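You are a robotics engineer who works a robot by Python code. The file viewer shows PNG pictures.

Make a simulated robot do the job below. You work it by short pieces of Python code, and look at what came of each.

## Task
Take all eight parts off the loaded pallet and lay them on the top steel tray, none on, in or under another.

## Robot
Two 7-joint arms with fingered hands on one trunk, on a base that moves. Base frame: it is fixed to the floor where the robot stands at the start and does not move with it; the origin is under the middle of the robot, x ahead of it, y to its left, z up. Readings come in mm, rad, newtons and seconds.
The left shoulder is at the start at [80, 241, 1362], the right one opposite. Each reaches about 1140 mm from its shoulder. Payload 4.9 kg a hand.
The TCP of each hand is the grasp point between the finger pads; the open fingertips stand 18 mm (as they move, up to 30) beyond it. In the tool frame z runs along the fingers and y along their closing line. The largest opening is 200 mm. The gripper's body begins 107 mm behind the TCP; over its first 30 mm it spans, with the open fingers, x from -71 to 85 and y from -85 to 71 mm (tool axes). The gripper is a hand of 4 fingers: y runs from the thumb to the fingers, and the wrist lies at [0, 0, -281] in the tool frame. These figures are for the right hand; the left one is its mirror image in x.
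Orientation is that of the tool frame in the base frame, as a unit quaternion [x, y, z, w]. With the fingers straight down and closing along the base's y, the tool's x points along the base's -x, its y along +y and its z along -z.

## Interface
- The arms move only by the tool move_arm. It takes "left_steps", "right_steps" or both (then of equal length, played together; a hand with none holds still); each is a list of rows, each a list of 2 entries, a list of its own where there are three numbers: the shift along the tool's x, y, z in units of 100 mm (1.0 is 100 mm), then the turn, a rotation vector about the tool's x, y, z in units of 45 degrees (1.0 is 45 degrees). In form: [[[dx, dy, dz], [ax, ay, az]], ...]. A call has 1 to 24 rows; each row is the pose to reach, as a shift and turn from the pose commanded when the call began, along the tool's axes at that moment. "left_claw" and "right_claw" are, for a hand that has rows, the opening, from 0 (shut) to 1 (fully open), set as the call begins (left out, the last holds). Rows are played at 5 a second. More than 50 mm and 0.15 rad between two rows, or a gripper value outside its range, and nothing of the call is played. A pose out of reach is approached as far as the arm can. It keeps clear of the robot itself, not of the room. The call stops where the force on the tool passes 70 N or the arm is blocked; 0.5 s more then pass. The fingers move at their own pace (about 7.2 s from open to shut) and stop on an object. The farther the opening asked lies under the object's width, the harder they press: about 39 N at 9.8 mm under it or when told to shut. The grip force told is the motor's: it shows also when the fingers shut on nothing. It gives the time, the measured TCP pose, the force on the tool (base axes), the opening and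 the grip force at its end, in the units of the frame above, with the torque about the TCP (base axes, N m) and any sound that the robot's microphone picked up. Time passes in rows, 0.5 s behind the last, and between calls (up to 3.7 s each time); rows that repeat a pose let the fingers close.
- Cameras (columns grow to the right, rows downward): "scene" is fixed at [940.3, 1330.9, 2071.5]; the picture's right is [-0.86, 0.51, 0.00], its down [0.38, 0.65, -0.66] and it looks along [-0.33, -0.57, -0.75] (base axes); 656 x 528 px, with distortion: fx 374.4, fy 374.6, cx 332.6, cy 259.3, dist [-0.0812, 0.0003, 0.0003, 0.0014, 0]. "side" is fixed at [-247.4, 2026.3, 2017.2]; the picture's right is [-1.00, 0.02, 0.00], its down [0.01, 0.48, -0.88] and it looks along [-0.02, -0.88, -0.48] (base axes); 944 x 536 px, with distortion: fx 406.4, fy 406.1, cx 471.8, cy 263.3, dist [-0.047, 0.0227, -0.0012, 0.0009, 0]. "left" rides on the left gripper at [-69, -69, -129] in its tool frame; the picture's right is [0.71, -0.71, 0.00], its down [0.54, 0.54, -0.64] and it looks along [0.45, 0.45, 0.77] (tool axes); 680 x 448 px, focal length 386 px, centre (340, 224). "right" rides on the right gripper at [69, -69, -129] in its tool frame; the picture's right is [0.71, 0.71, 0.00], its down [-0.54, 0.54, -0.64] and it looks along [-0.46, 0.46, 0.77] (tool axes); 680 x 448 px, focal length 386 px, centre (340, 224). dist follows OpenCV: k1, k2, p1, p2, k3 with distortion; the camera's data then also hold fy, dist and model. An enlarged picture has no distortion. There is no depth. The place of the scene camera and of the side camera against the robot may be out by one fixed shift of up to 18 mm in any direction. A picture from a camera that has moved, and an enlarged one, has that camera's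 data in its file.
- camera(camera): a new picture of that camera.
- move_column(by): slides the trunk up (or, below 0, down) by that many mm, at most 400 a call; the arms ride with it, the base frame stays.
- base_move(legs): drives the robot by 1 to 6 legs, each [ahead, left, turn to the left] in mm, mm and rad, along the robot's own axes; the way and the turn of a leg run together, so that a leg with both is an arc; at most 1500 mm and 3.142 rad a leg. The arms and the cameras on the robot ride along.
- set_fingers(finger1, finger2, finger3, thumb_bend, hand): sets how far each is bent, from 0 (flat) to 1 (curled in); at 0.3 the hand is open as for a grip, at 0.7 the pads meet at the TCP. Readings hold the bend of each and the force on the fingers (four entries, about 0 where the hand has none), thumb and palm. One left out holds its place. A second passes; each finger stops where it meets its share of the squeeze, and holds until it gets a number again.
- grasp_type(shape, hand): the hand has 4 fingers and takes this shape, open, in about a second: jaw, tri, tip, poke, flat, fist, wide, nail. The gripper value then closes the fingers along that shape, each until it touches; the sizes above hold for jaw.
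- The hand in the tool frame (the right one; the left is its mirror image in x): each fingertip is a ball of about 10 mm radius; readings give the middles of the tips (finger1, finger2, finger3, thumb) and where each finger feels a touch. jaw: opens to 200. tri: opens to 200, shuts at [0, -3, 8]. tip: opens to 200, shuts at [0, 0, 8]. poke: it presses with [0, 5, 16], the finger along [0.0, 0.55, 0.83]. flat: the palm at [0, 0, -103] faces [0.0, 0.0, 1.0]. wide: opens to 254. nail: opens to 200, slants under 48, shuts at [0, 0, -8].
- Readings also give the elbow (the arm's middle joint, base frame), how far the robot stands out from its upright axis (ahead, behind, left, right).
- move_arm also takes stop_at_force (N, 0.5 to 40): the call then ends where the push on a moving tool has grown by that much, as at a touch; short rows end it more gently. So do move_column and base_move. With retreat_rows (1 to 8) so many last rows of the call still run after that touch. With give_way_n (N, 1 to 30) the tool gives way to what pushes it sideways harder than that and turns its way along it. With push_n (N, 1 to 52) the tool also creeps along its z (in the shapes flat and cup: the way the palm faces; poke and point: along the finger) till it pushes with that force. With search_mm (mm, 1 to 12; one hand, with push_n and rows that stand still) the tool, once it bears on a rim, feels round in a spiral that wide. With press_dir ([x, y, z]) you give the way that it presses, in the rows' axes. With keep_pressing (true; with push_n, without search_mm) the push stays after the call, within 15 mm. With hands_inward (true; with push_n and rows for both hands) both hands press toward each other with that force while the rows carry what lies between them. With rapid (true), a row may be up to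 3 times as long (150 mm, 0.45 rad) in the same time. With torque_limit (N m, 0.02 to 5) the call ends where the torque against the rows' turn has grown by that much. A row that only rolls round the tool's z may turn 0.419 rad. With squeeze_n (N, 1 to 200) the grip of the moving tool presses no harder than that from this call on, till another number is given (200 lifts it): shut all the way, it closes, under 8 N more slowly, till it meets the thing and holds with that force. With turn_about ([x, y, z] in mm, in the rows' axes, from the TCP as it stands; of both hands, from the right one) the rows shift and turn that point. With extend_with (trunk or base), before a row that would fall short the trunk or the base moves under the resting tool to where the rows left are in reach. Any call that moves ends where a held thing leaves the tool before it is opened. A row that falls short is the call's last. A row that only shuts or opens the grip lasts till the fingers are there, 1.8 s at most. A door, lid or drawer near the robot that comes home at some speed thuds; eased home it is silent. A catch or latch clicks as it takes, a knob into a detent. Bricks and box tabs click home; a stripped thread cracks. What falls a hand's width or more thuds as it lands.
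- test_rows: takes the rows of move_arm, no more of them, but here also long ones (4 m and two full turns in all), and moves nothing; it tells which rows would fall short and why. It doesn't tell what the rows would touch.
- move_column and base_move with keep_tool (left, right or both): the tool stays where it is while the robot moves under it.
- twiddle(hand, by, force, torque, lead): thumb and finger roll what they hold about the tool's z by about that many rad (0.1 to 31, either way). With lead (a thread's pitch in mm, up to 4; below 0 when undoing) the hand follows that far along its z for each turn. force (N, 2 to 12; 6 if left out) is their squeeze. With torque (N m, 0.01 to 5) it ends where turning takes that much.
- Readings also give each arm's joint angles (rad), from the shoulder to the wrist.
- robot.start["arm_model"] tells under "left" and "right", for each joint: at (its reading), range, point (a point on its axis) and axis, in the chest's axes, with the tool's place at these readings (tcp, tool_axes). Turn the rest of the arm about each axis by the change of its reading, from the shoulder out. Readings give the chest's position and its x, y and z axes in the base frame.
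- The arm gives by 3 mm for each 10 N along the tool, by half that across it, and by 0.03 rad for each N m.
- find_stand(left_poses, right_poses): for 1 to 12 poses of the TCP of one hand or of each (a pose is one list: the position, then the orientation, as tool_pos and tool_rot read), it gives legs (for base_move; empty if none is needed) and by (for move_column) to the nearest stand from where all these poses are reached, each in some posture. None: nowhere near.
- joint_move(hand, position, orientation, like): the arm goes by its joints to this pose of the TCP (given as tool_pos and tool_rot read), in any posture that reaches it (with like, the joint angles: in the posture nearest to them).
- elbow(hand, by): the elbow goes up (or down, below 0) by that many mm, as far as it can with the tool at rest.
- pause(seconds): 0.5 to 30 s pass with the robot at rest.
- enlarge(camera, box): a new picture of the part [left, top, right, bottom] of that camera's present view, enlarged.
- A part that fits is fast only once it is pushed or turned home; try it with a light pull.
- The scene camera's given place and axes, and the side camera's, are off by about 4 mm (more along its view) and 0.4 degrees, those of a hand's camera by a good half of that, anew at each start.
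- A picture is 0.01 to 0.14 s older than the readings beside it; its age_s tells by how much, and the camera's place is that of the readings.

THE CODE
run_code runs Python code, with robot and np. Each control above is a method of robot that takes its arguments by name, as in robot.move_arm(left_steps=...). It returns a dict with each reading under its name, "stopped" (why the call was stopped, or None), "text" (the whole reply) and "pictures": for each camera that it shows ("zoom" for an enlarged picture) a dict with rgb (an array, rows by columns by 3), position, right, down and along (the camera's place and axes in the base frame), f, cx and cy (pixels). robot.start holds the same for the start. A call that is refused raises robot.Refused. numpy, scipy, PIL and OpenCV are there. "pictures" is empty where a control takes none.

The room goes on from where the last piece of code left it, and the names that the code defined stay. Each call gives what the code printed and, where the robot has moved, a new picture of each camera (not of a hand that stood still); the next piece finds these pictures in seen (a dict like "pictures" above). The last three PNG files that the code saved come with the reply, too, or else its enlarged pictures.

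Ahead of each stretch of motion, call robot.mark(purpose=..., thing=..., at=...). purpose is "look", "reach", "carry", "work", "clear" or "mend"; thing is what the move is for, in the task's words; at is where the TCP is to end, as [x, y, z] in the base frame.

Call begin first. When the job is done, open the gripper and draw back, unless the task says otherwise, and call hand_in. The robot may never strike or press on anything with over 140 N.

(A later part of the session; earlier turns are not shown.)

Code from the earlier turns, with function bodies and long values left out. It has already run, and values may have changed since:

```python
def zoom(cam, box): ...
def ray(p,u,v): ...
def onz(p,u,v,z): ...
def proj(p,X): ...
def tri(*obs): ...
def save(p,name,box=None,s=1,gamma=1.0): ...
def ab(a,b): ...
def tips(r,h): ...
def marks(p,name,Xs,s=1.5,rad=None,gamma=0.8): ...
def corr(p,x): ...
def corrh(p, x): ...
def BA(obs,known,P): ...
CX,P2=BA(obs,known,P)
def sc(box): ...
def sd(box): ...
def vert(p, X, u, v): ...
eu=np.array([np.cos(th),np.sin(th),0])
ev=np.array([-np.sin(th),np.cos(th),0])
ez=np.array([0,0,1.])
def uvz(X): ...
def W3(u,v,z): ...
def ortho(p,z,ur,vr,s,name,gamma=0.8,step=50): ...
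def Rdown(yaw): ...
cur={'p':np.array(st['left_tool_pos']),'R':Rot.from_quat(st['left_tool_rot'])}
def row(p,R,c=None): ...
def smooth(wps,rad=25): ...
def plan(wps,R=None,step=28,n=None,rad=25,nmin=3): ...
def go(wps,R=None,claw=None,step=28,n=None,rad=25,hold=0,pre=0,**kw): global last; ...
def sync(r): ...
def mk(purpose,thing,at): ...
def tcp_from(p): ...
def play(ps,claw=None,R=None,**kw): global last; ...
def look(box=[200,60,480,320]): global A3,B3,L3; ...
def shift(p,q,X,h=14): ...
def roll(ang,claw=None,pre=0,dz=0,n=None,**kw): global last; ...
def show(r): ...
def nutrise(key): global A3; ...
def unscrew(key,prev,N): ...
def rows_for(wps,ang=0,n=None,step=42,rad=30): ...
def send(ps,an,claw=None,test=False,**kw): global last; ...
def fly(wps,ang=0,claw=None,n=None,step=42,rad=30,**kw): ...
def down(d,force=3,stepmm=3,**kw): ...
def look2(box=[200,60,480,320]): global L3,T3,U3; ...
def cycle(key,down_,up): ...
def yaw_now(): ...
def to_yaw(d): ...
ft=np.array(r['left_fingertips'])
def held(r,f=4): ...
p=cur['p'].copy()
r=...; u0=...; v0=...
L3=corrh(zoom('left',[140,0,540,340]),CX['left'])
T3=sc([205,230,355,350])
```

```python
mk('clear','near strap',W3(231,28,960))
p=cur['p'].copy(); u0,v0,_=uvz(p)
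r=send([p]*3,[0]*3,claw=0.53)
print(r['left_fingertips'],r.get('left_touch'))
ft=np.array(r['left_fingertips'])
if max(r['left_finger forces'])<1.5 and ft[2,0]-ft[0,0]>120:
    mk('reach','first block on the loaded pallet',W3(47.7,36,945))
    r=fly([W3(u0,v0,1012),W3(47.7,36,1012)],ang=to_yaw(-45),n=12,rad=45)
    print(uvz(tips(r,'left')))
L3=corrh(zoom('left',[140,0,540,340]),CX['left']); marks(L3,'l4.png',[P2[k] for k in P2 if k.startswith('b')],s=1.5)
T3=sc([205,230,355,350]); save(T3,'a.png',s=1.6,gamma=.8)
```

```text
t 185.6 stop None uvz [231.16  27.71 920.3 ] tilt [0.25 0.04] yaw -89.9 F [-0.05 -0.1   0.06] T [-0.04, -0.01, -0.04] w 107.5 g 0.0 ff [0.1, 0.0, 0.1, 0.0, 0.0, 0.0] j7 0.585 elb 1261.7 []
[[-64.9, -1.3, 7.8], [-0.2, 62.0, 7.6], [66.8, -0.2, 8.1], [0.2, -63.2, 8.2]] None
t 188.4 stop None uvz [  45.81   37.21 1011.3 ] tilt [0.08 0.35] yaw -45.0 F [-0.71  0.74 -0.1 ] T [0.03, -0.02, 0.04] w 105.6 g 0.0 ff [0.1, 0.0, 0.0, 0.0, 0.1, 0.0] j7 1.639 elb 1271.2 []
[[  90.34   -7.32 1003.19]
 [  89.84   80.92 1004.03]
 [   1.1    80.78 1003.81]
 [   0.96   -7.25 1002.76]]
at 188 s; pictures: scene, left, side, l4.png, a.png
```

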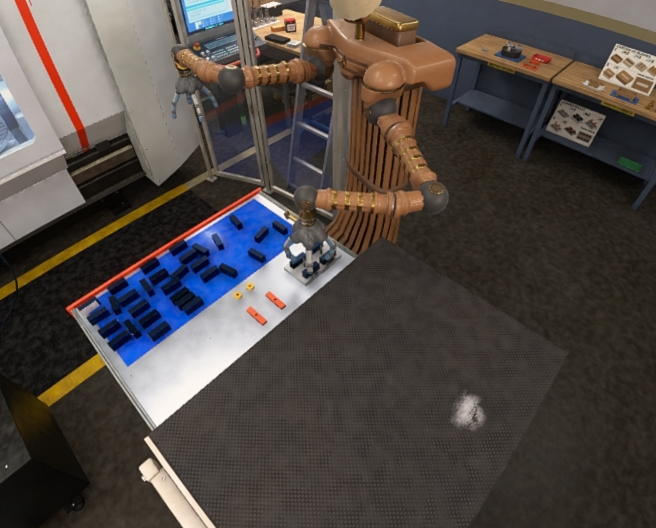

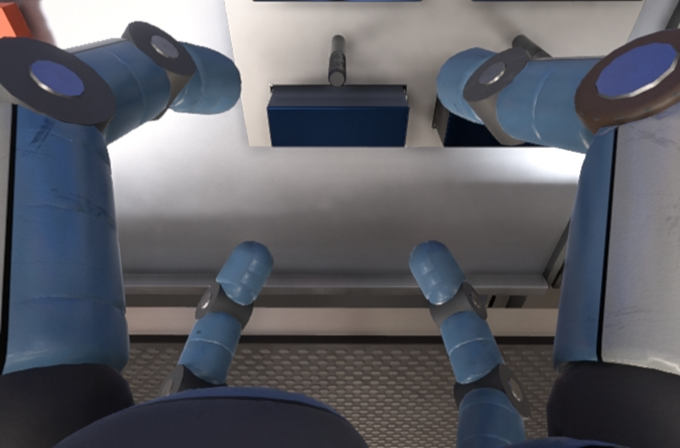

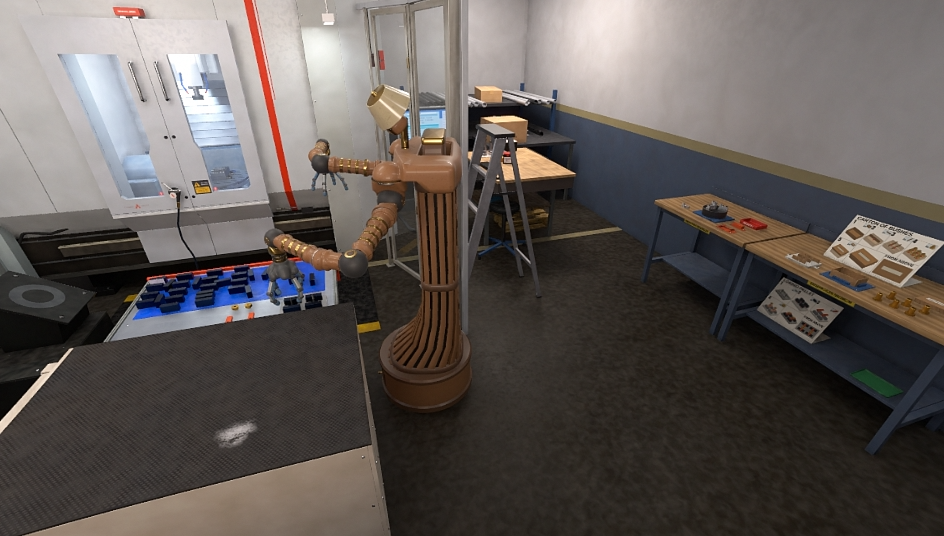

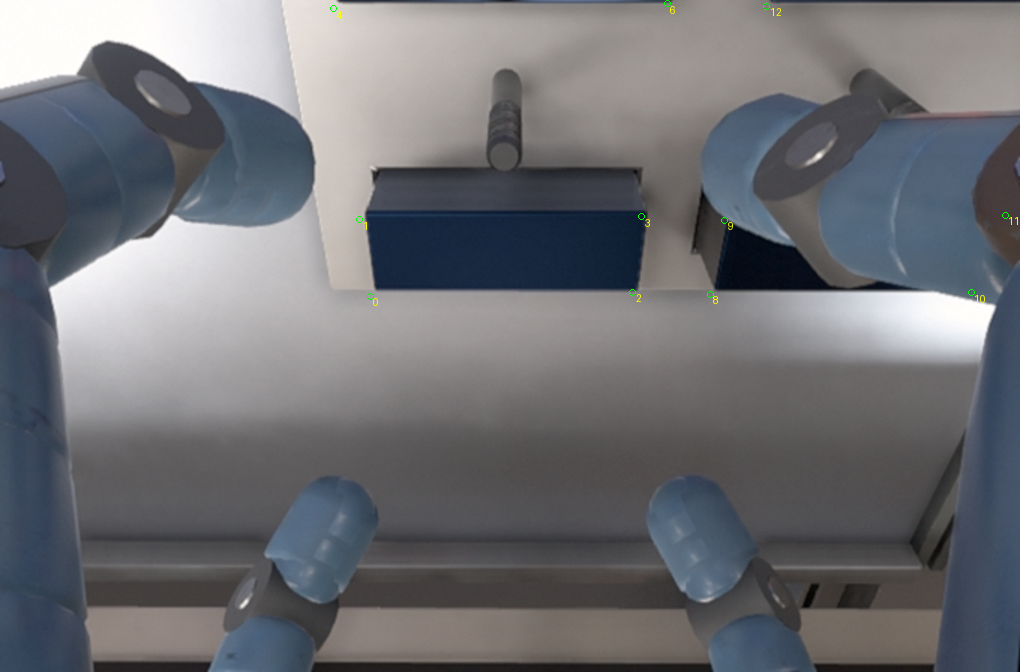

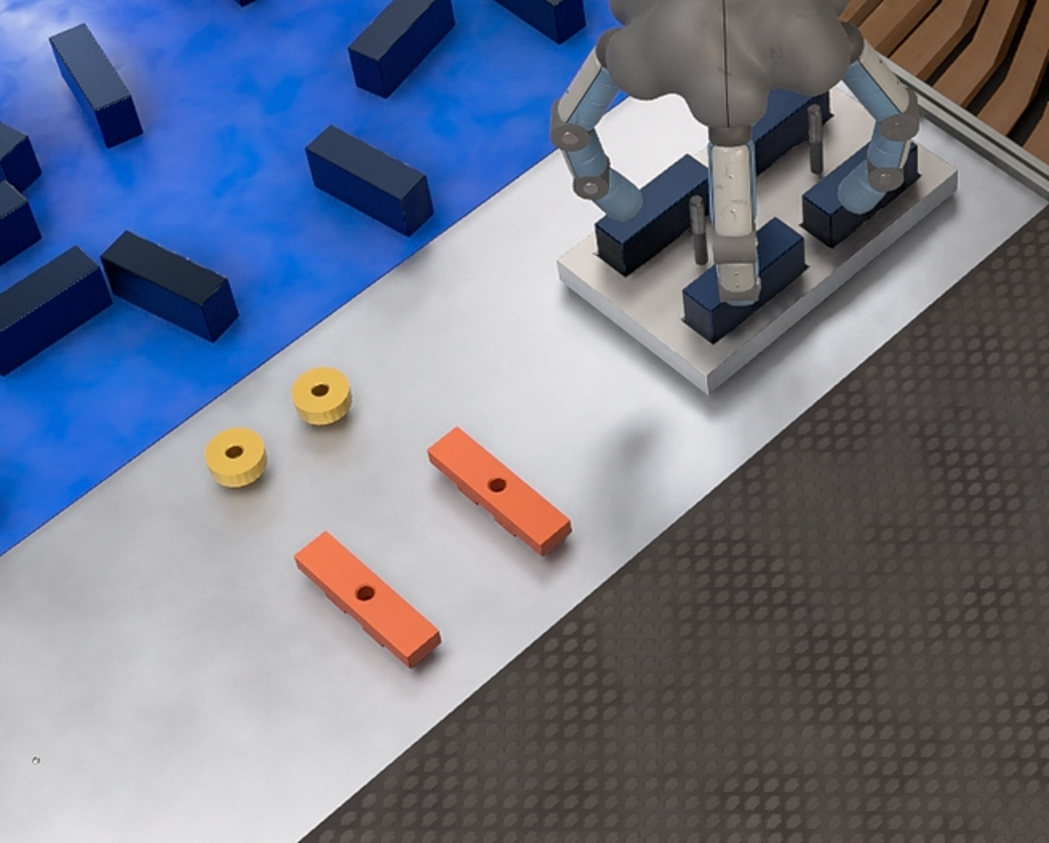

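```python
r=fly([W3(48.2,36,945.5)],claw=0.36,n=9)
print(uvz(tips(r,'left')))
if max(r['left_finger forces'])<1.5:
    p=cur['p'].copy()
    r=send([p],[0],claw=0.0,squeeze_n=14); print(uvz(tips(r,'left')),r.get('left_touch'))
look([140,0,540,340])
```

```text
t 190.5 stop None uvz [ 46.03  36.2  944.5 ] tilt [-0.18  0.37] yaw -45.2 F [-0.66 -0.11  0.7 ] T [0.0, -0.01, 0.0] w 71.3 g 0.1 ff [0.0, 0.0, 0.0, 0.0, 0.0, 0.0] j7 1.611 elb 1236.0 []
[[ 77.59   3.93 935.49]
 [ 78.48  68.98 936.41]
 [ 14.56  68.58 936.91]
 [ 13.67   3.53 936.59]]
t 192.8 stop None uvz [ 45.46  36.06 944.  ] tilt [-0.33  0.33] yaw -45.2 F [-0.35 -0.1   0.01] T [-0.01, 0.07, 0.05] w 35.7 g 13.6 ff [8.6, 8.6, 9.5, 0.0, 10.6, 0.0] j7 1.611 elb 1238.3 []
[[ 59.8   16.96 938.2 ]
 [ 61.53  55.92 937.82]
 [ 28.51  56.37 937.42]
 [ 27.97  19.05 935.9 ]] [[-17.9, 3.3, 5.5], [-2.5, 22.3, 6.4], [21.2, -1.2, 7.1], [4.7, -20.8, 7.6]]
at 193 s; pictures: scene, left, side, l4.png, a.png, b.png
```

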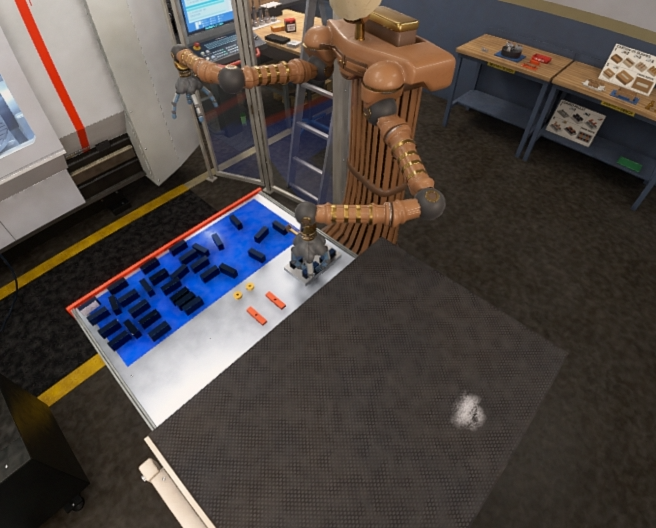

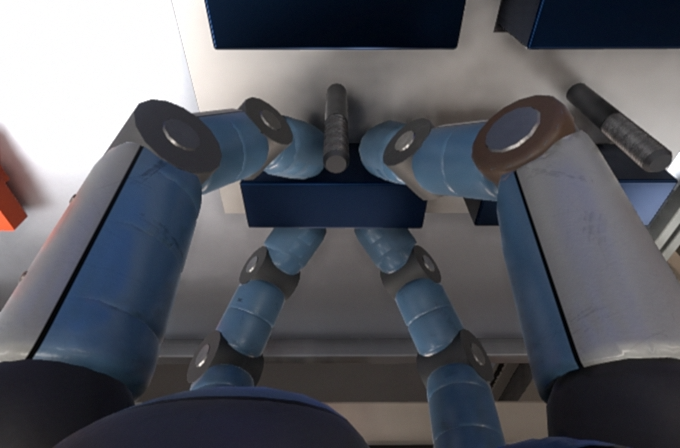

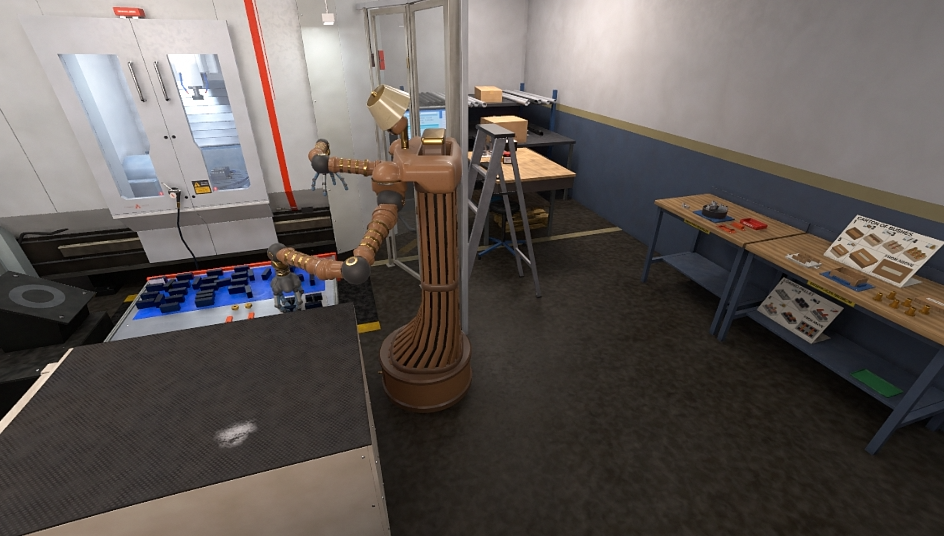

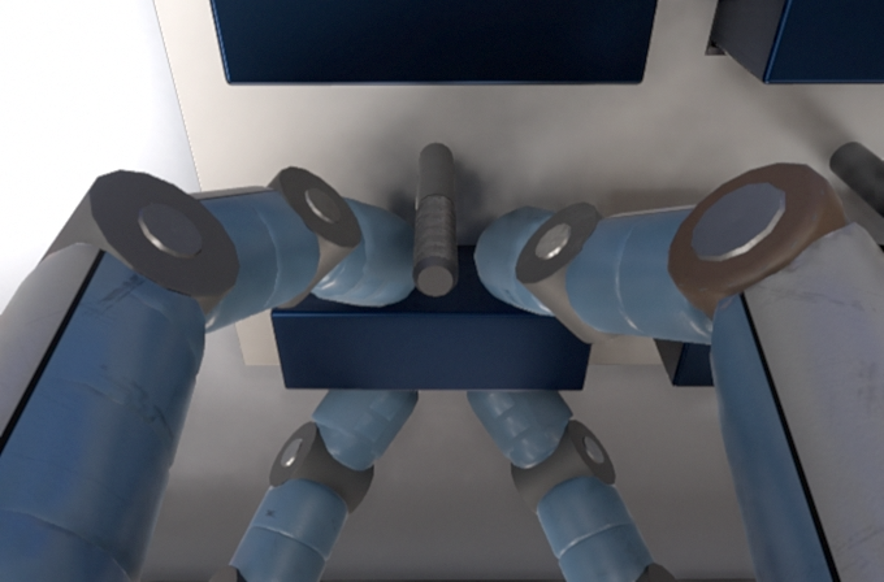

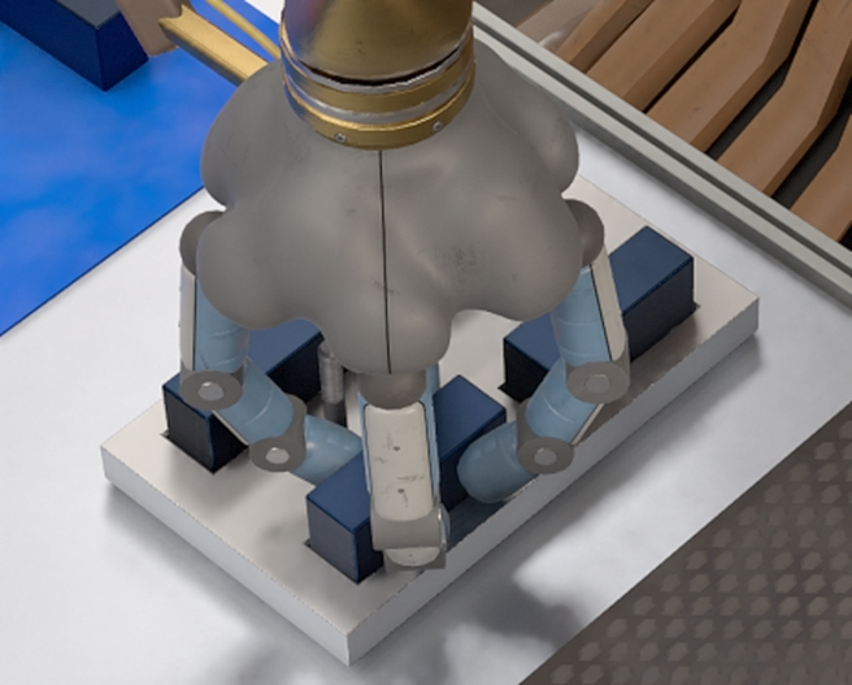

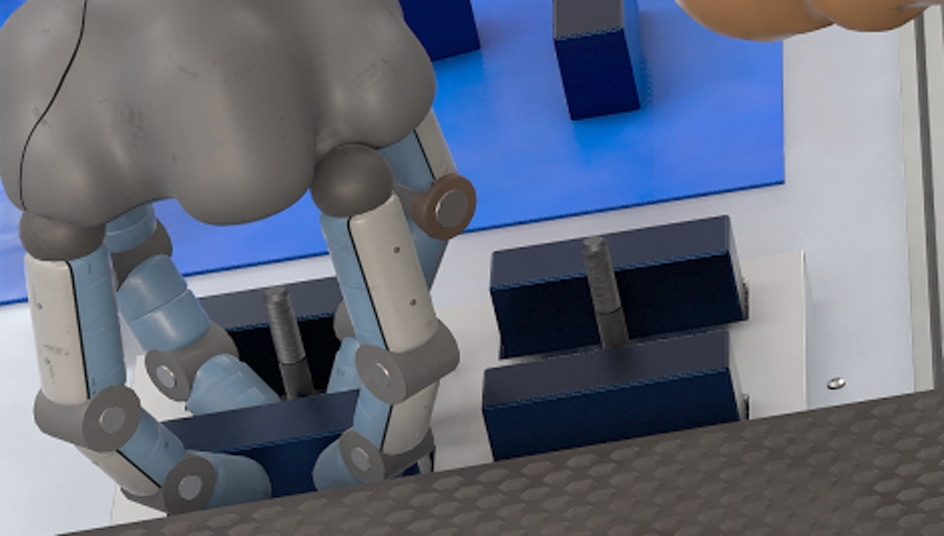

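```python
mk('carry','first block to the top steel tray',W3(163,66,934))
p=cur['p'].copy()
r=send([p+ez*d for d in (3,8,13)],np.zeros(3),stop_at_force=14)
print(r.get('left_touch'))
if r['stopped'] is None and held(r) and r['left_ft_force'][2]>-8:
    u0,v0,_=uvz(cur['p'])
    r=fly([W3(u0,v0+2,1012),W3(164,66,1012),W3(164,66,944)],n=15,rad=22)
    if r['stopped'] is None: r=down(16,force=5)
    print(r.get('left_touch'))
L3=corrh(zoom('left',[140,0,540,340]),CX['left']); save(L3,'l4.png',s=1.3,gamma=.8)
T3=sc([205,230,355,350]); save(T3,'a.png',s=1.6,gamma=.8)
```

```text
t 194.1 stop None uvz [ 48.22  37.21 957.3 ] tilt [-0.18  0.37] yaw -45.2 F [-0.35  0.21 -1.3 ] T [0.0, 0.01, -0.03] w 35.4 g 13.9 ff [12.0, 11.4, 14.2, 0.0, 13.7, 0.0] j7 1.614 elb 1242.5 []
[[-17.9, 2.6, 7.0], [-2.9, 21.1, 5.8], [21.0, -1.6, 7.9], [5.0, -20.3, 6.5]]
t 197.5 stop None uvz [163.62  66.39 943.1 ] tilt [-0.18  0.37] yaw -45.2 F [-0.31 -0.32 -1.8 ] T [0.01, 0.0, -0.01] w 35.1 g 14.3 ff [15.0, 14.5, 16.2, 0.0, 15.6, 0.0] j7 1.407 elb 1253.4 []
t 199.4 stop stopped in row 6 (left hand): the force on the tool changed by as much as was asked; the commanded pose now lies on the row's line, as far along as the tool got uvz [162.3   66.17 931.4 ] tilt [-0.18  0.37] yaw -45.2 F [ 0.4   0.29 -1.  ] T [-0.01, -0.03, 0.0] w 35.3 g 14.1 ff [15.1, 14.8, 16.7, 0.1, 16.3, 0.1] j7 1.401 elb 1242.8 []
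[[-19.0, 2.7, 6.3], [-3.1, 21.8, 6.3], [21.0, -2.3, 6.3], [5.7, -20.8, 6.7]]
at 199 s; pictures: scene, left, side, l4.png, a.png
```

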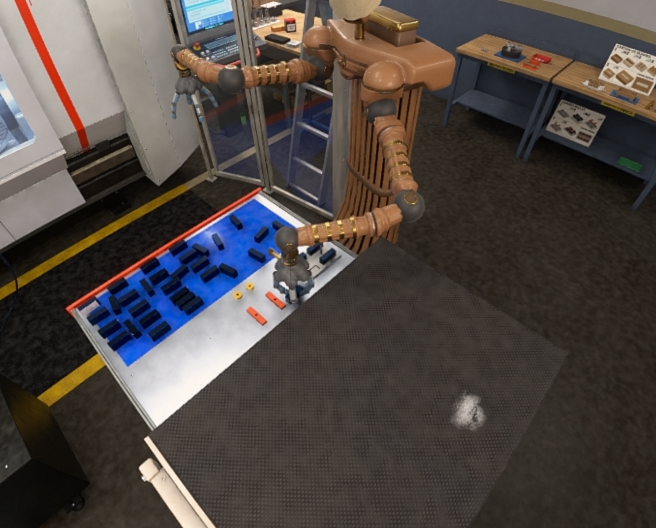

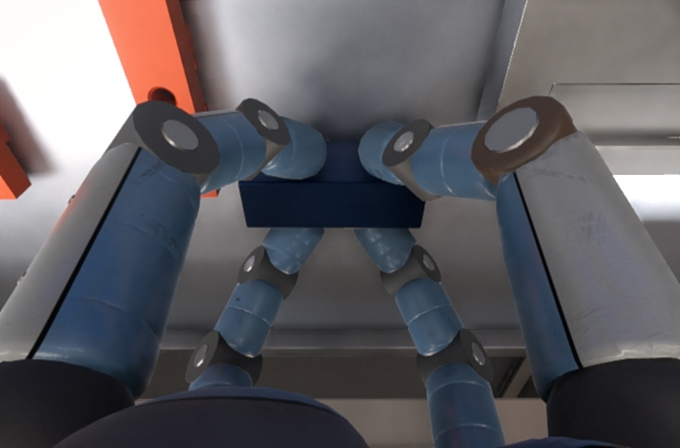

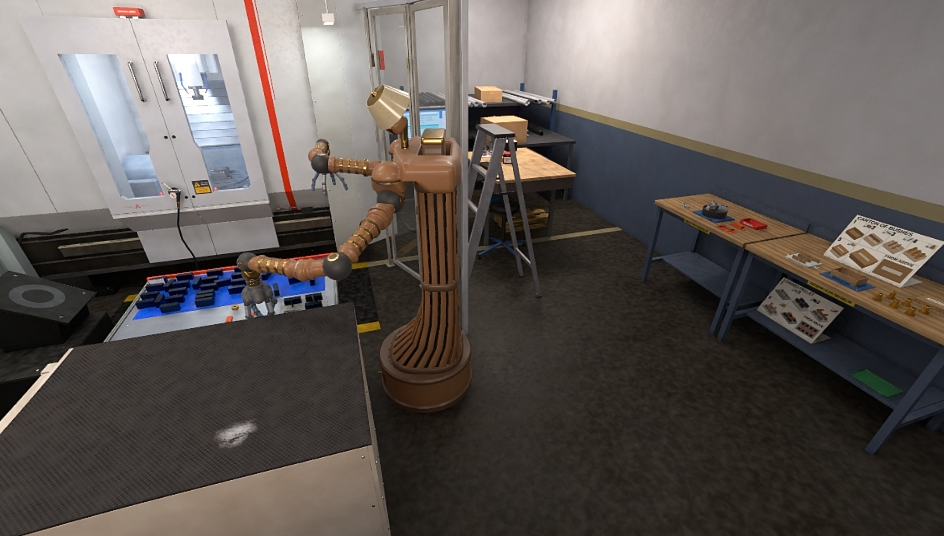

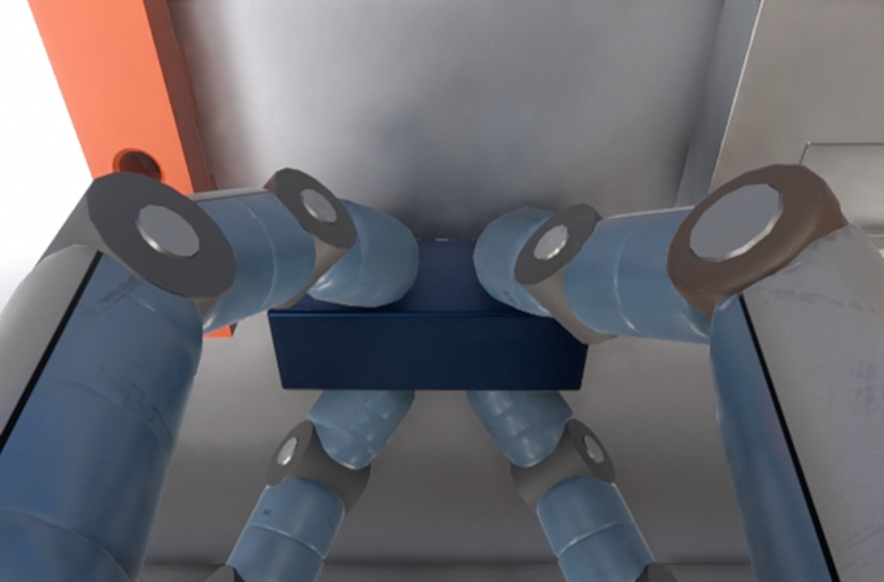

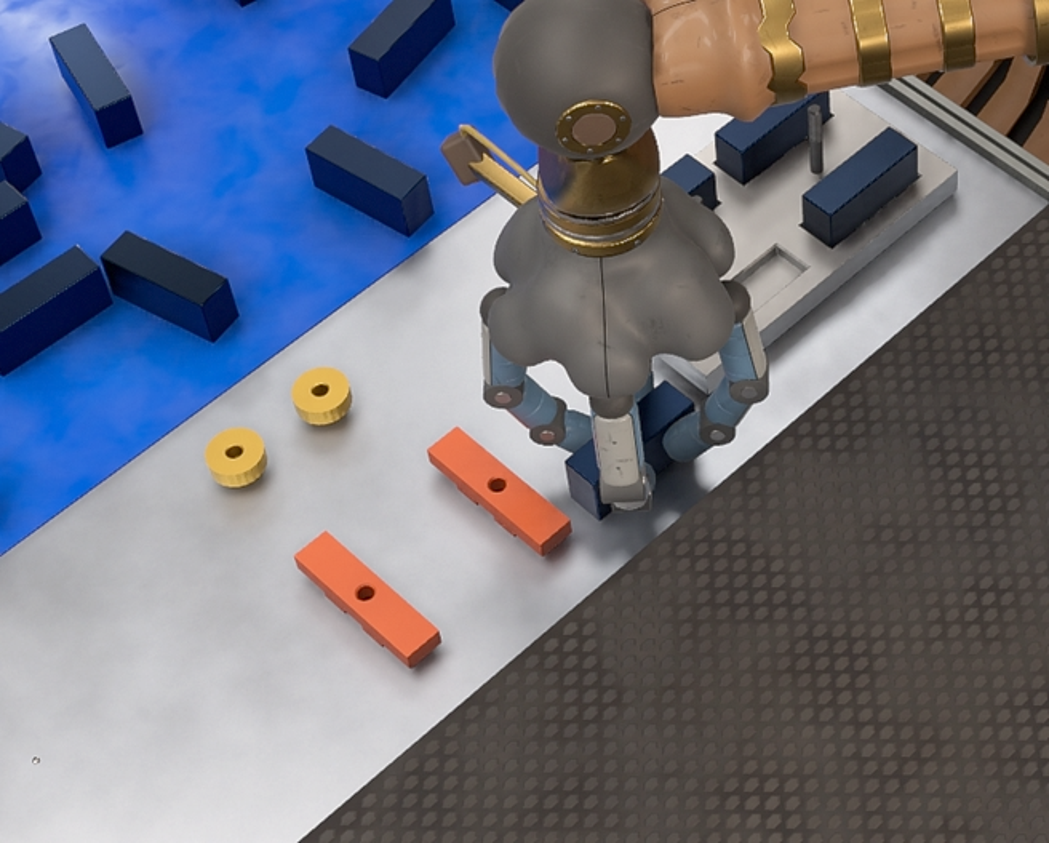

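```python
def release(name):
    u0,v0,_=uvz(cur['p']); mk('clear',name,W3(u0,v0,990))
    r=send([cur['p'].copy()],[0],claw=0.32)
    assert max(r['left_finger forces'])<1.5 and r['left_width']>55, 'not free'
def block(name,src,dst):
    u0,v0,_=uvz(cur['p'])
    mk('reach',name+' on the loaded pallet',W3(*src,945))
    r=fly([W3(u0,v0,1018),W3(*src,1022),W3(*src,945.7)],ang=to_yaw(-45),claw=0.36,n=18,rad=25)
    assert r['stopped'] is None and max(r['left_finger forces'])<1.5, 'touch on the way in'
    p=cur['p'].copy()
    r=send([p],[0],claw=0.0,squeeze_n=12); print(uvz(tips(r,'left')))
    assert held(r,3) and r['left_width']>28, 'grip'
    mk('carry',name+' to the top steel tray',W3(*dst,931))
    r=fly([W3(*src,1028),W3(*dst,1022),W3(*dst,938)],n=18,rad=25)
    assert r['stopped'] is None and held(r), 'carry'
    r=down(12,force=4)
    assert r['stopped'] is not None, 'no touch'
def look3():
    global L3,T3
    L3=corrh(zoom('left',[140,0,540,340]),CX['left']); save(L3,'l4.png',s=1.3,gamma=.8)
    T3=sc([205,215,355,350]); save(T3,'a.png',s=1.6,gamma=.8)
try:
    release('first block'); block('second block',(48.3,-36),(164,-87))
except AssertionError as e: print('HALT',e)
look3()
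```

```text
t 201.1 stop None uvz [162.08  66.13 931.  ] tilt [-0.18  0.37] yaw -45.2 F [-0.08  0.24  0.11] T [0.01, -0.03, 0.0] w 63.0 g 0.0 ff [0.0, 0.0, 0.1, 0.1, 0.0, 0.0] j7 1.401 elb 1242.8 []
t 205.0 stop None uvz [ 49.35 -34.57 945.4 ] tilt [-0.18  0.37] yaw -45.2 F [ 0.1  -0.03 -0.1 ] T [0.02, 0.0, 0.0] w 70.3 g 0.1 ff [0.1, 0.0, 0.1, 0.0, 0.0, 0.0] j7 1.752 elb 1229.5 []
t 207.1 stop None uvz [ 49.83 -35.03 944.8 ] tilt [-0.04  0.16] yaw -45.2 F [ 0.03 -0.44  0.07] T [-0.04, 0.04, 0.07] w 33.5 g 11.7 ff [7.6, 9.5, 9.1, 0.0, 12.2, 0.0] j7 1.752 elb 1229.4 []
[[ 64.2  -53.72 938.34]
 [ 65.01 -15.68 937.84]
 [ 34.96 -15.11 938.06]
 [ 31.68 -53.07 937.56]]
t 211.0 stop None uvz [164.08 -86.45 936.6 ] tilt [0.02 0.26] yaw -45.3 F [-0.85 -0.05 -2.4 ] T [-0.02, 0.04, -0.01] w 34.2 g 11.6 ff [11.5, 13.5, 14.6, 0.0, 16.6, 0.0] j7 1.66 elb 1236.5 []
t 212.3 stop stopped in row 4 (left hand): the force on the tool changed by as much as was asked; the commanded pose now lies on the row's line, as far along as the tool got uvz [164.64 -85.99 932.1 ] tilt [0.02 0.26] yaw -45.2 F [-0.01  0.32 -0.2 ] T [0.01, -0.02, 0.01] w 33.1 g 11.8 ff [11.6, 14.2, 14.5, 0.1, 16.8, 0.0] j7 1.656 elb 1236.4 []
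at 212 s; pictures: scene, left, side, l4.png, a.png
```

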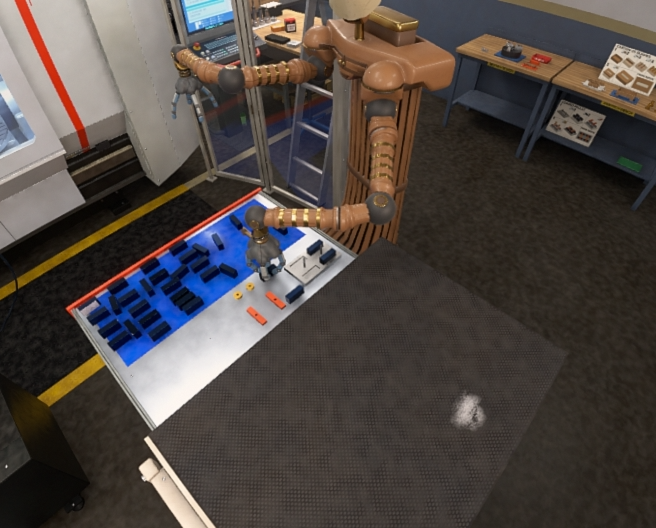

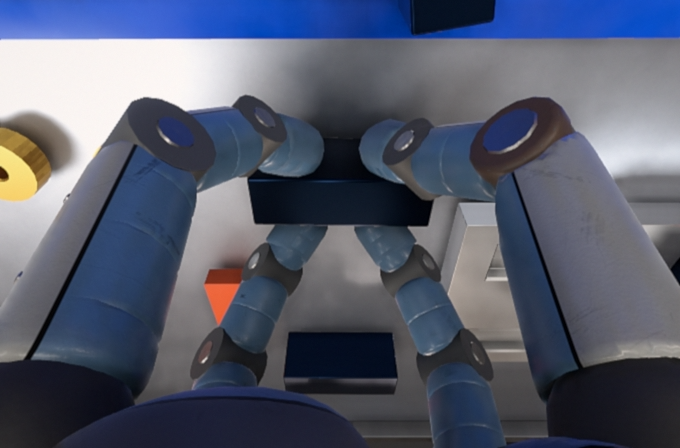

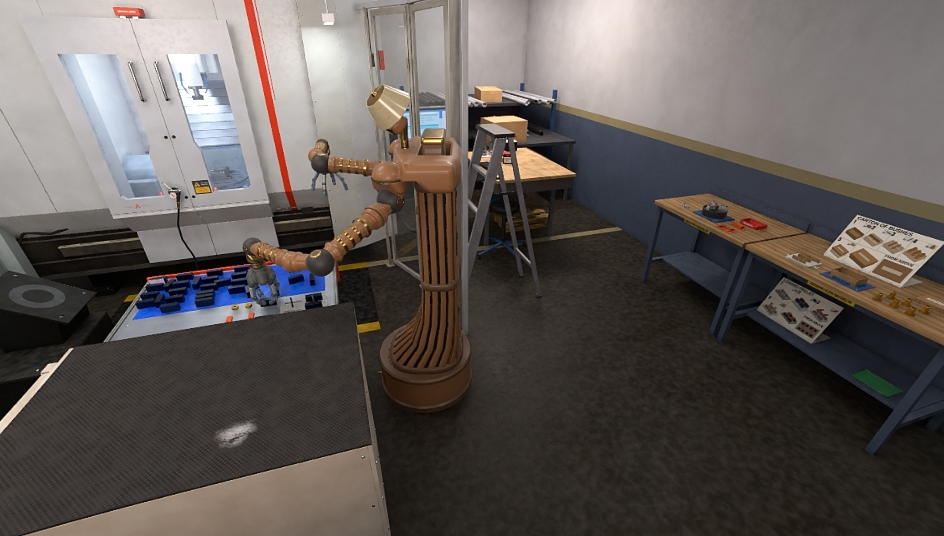

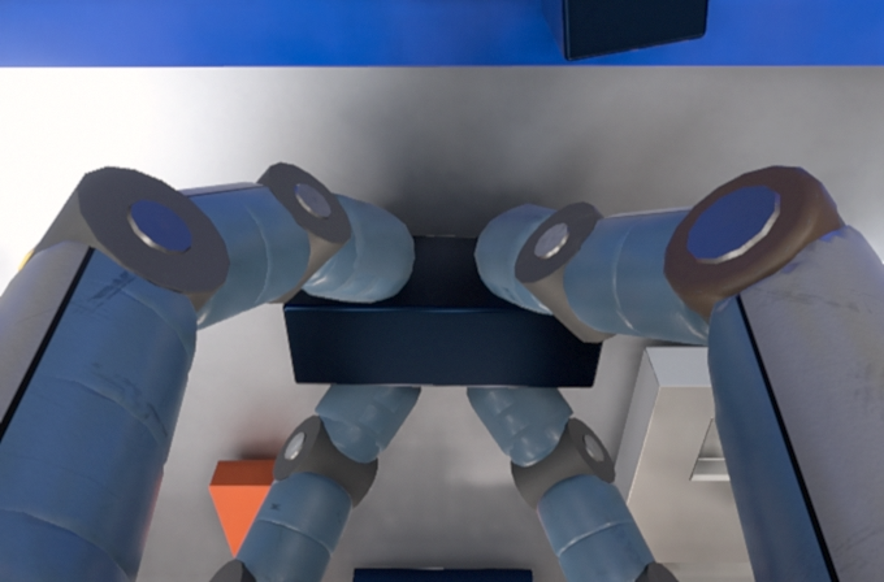

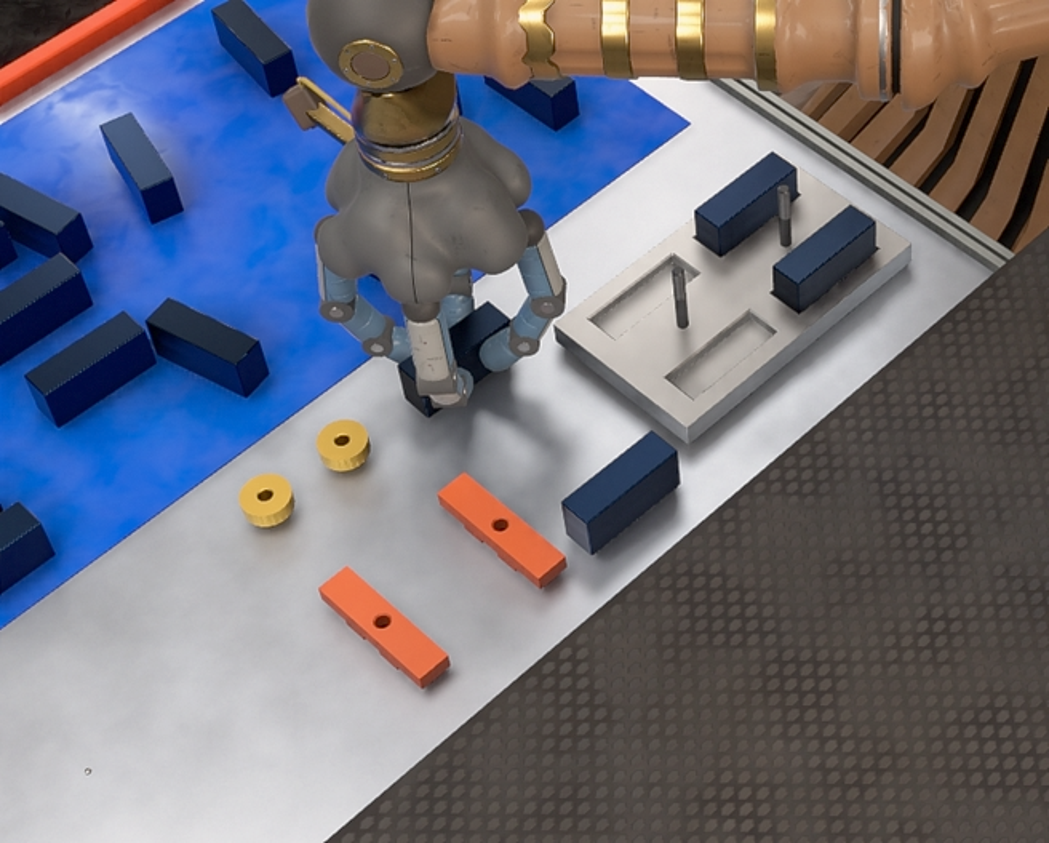

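```python
try:
    release('second block'); block('third block',(-48.3,36),(164,-10))
except AssertionError as e: print('HALT',e)
look3()
```

```text
t 213.8 stop None uvz [164.56 -86.28 932.1 ] tilt [0.02 0.26] yaw -45.2 F [0.   0.15 0.19] T [0.02, 0.0, -0.04] w 64.5 g 0.1 ff [0.0, 0.1, 0.0, 0.0, 0.0, 0.0] j7 1.656 elb 1233.7 []
t 217.9 stop None uvz [-48.08  36.27 945.6 ] tilt [0.02 0.26] yaw -45.2 F [ 0.07 -0.12  0.2 ] T [0.03, 0.02, 0.0] w 71.7 g 0.1 ff [0.1, 0.1, 0.0, 0.0, 0.0, 0.1] j7 1.696 elb 1225.0 []
t 220.4 stop None uvz [-48.15  36.39 945.1 ] tilt [0.02 0.26] yaw -45.2 F [0.12 0.02 0.11] T [0.04, 0.02, 0.01] w 36.3 g 11.9 ff [7.9, 8.7, 8.1, 0.1, 8.5, 0.0] j7 1.696 elb 1223.5 []
[[-34.48  17.29 938.42]
 [-31.68  57.17 937.3 ]
 [-64.56  56.9  938.99]
 [-65.45  18.65 938.41]]
t 224.4 stop None uvz [164.52  -9.92 938.6 ] tilt [ 0.26 -0.02] yaw -45.0 F [ 0.35  0.1  -2.  ] T [0.0, 0.01, 0.01] w 36.5 g 11.8 ff [12.0, 12.6, 12.0, 0.0, 12.6, 0.0] j7 1.536 elb 1239.4 []
t 225.7 stop stopped in row 4 (left hand): the force on the tool changed by as much as was asked; the commanded pose now lies on the row's line, as far along as the tool got uvz [164.88  -9.09 932.8 ] tilt [0.16 0.04] yaw -45.0 F [ 0.53  0.36 -1.2 ] T [-0.01, 0.03, -0.01] w 36.4 g 11.9 ff [12.0, 12.6, 12.6, 0.0, 13.0, 0.0] j7 1.534 elb 1234.9 []
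at 226 s; pictures: scene, left, side, l4.png, a.png
```

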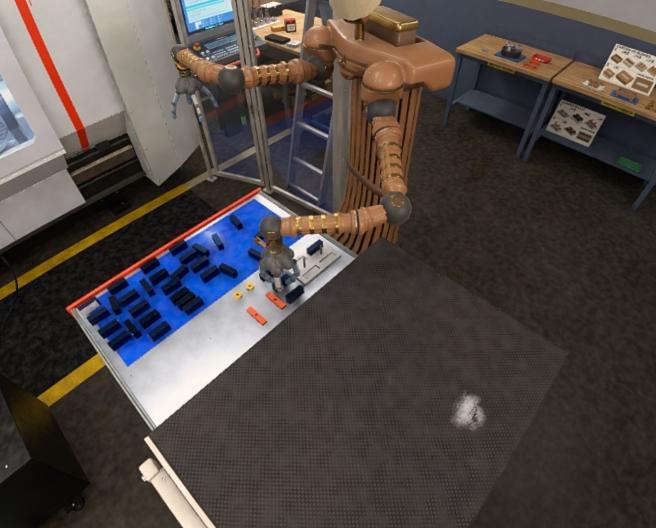

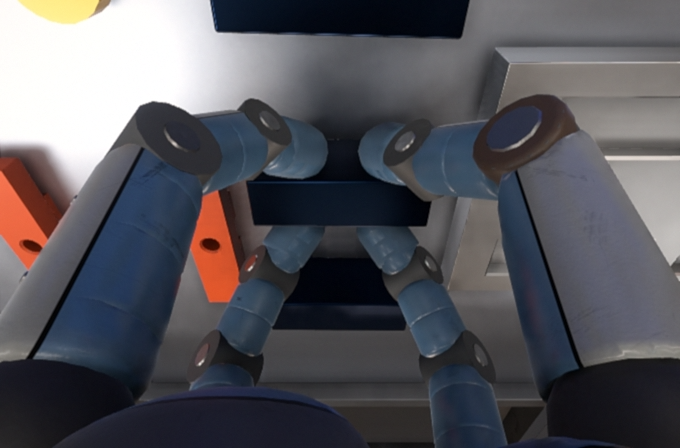

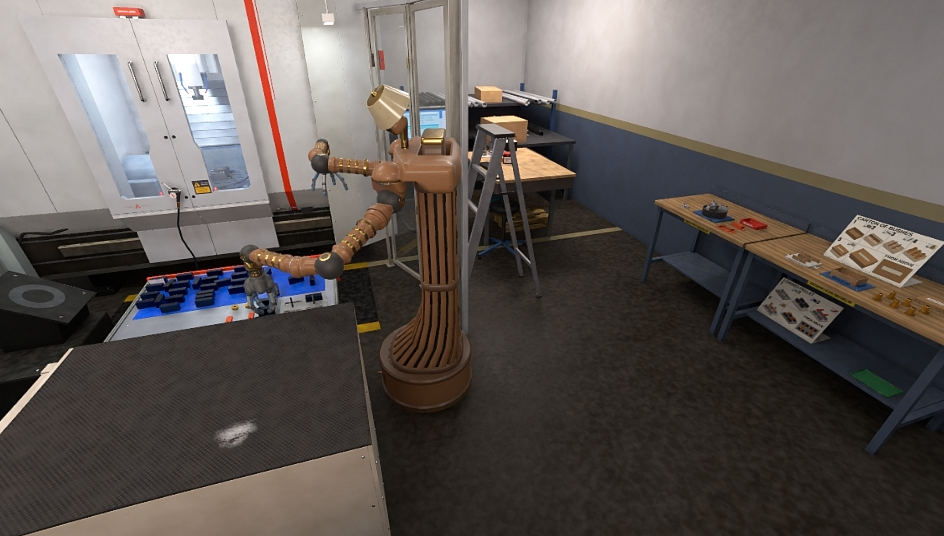

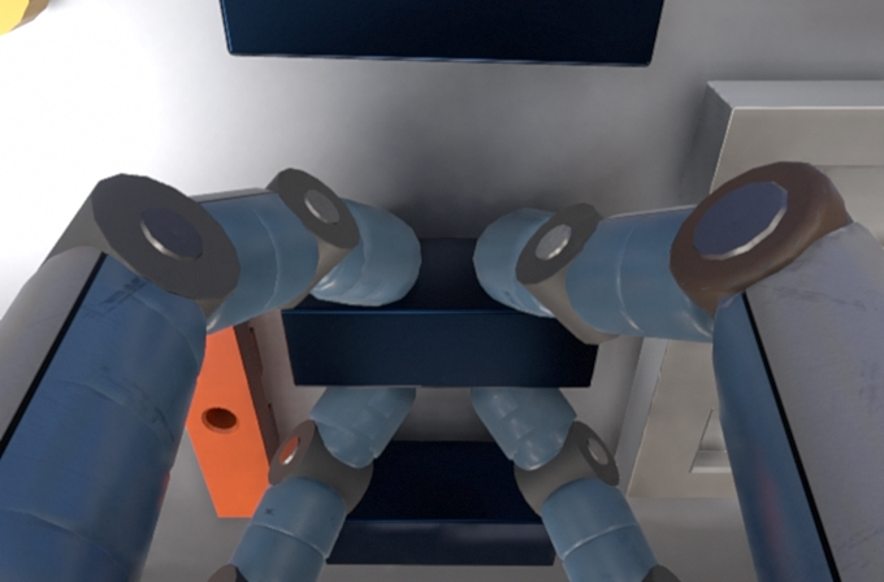

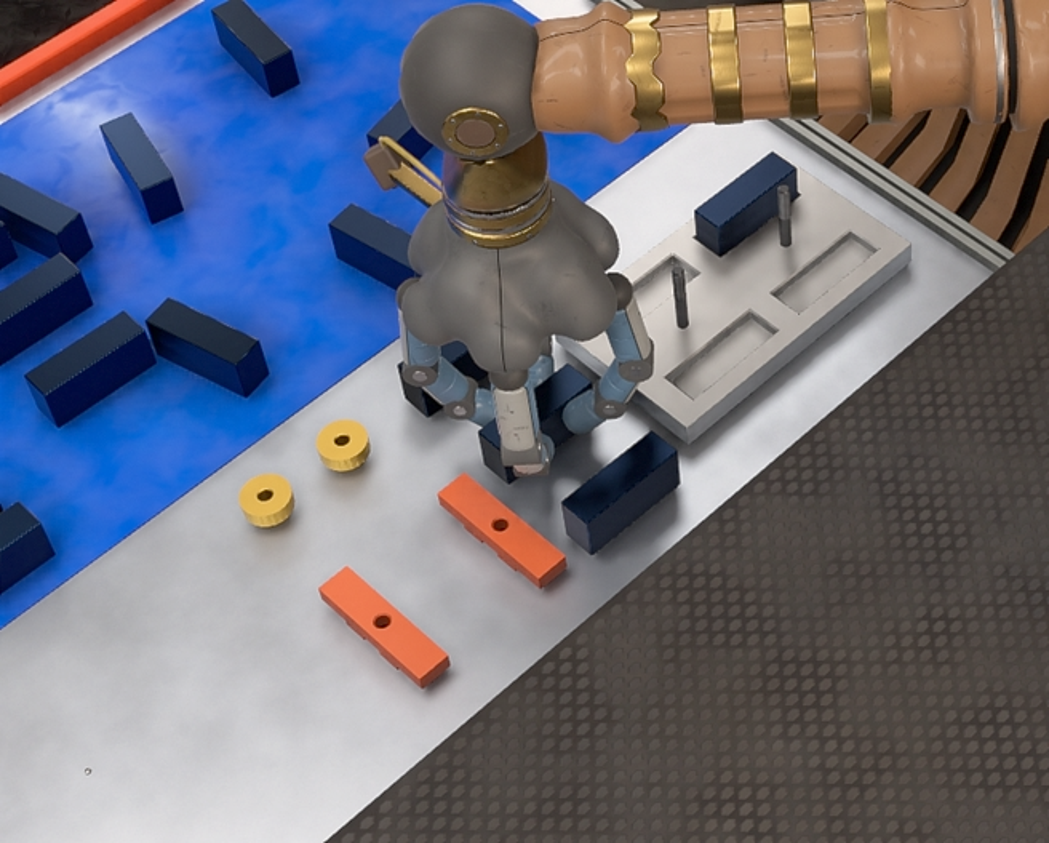

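```python
try:
    release('third block')
    name='fourth block'; src=(-48.5,-36); dst=(-48.5,-110)
    u0,v0,_=uvz(cur['p'])
    mk('reach',name+' on the loaded pallet',W3(*src,945))
    r=fly([W3(u0,v0,1018),W3(*src,1022),W3(*src,945.7)],ang=to_yaw(-45),claw=0.35,n=18,rad=25)
    assert r['stopped'] is None and max(r['left_finger forces'])<1.5, 'touch on the way in'
    p=cur['p'].copy()
    r=send([p],[0],claw=0.0,squeeze_n=12); print(uvz(tips(r,'left')))
    assert held(r,3) and r['left_width']>28, 'grip'
    mk('carry',name+' to the top steel tray',W3(*dst,931))
    r=fly([W3(*src,982),W3(*dst,982),W3(*dst,938)],n=12,rad=20)
    assert r['stopped'] is None and held(r), 'carry'
    r=down(12,force=4)
    assert r['stopped'] is not None, 'no touch'
except AssertionError as e: print('HALT',e)
look3()
```

```text
t 227.0 stop None uvz [164.75  -9.15 932.4 ] tilt [ 0.26 -0.02] yaw -45.0 F [ 0.21 -0.3   0.14] T [0.03, -0.03, 0.01] w 64.4 g 0.1 ff [0.0, 0.0, 0.1, 0.0, 0.0, 0.1] j7 1.534 elb 1234.9 []
t 231.1 stop None uvz [-49.82 -37.35 945.3 ] tilt [ 0.26 -0.02] yaw -45.0 F [ 0.48 -0.15 -0.4 ] T [-0.01, 0.0, -0.01] w 70.0 g 0.1 ff [0.1, 0.0, 0.0, 0.0, 0.0, 0.1] j7 1.869 elb 1212.4 []
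t 233.6 stop None uvz [-49.06 -37.27 943.8 ] tilt [0.16 0.04] yaw -45.0 F [0.02 0.26 0.1 ] T [0.01, 0.01, 0.03] w 37.2 g 8.5 ff [5.0, 5.5, 5.8, 0.1, 5.6, 0.0] j7 1.871 elb 1210.0 []
[[-35.12 -53.9  937.53]
 [-29.64 -14.8  936.37]
 [-68.11 -14.62 936.46]
 [-65.74 -54.79 936.64]]
t 236.5 stop None uvz [ -48.81 -110.56  936.4 ] tilt [ 0.26 -0.02] yaw -45.0 F [ 0.04 -0.54 -2.  ] T [-0.01, 0.0, 0.01] w 37.3 g 13.0 ff [10.0, 10.2, 11.5, 0.0, 11.7, 0.1] j7 2.025 elb 1192.9 []
t 237.8 stop stopped in row 4 (left hand): the force on the tool changed by as much as was asked; the commanded pose now lies on the row's line, as far along as the tool got uvz [ -47.8 -111.7  931.9] tilt [0.41 0.02] yaw -45.0 F [-0.97 -0.44  0.6 ] T [-0.03, -0.08, -0.01] w 37.3 g 12.2 ff [11.0, 11.7, 12.0, 0.1, 12.5, 0.0] j7 2.019 elb 1189.9 []
at 238 s; pictures: scene, left, side, l4.png, a.png
```

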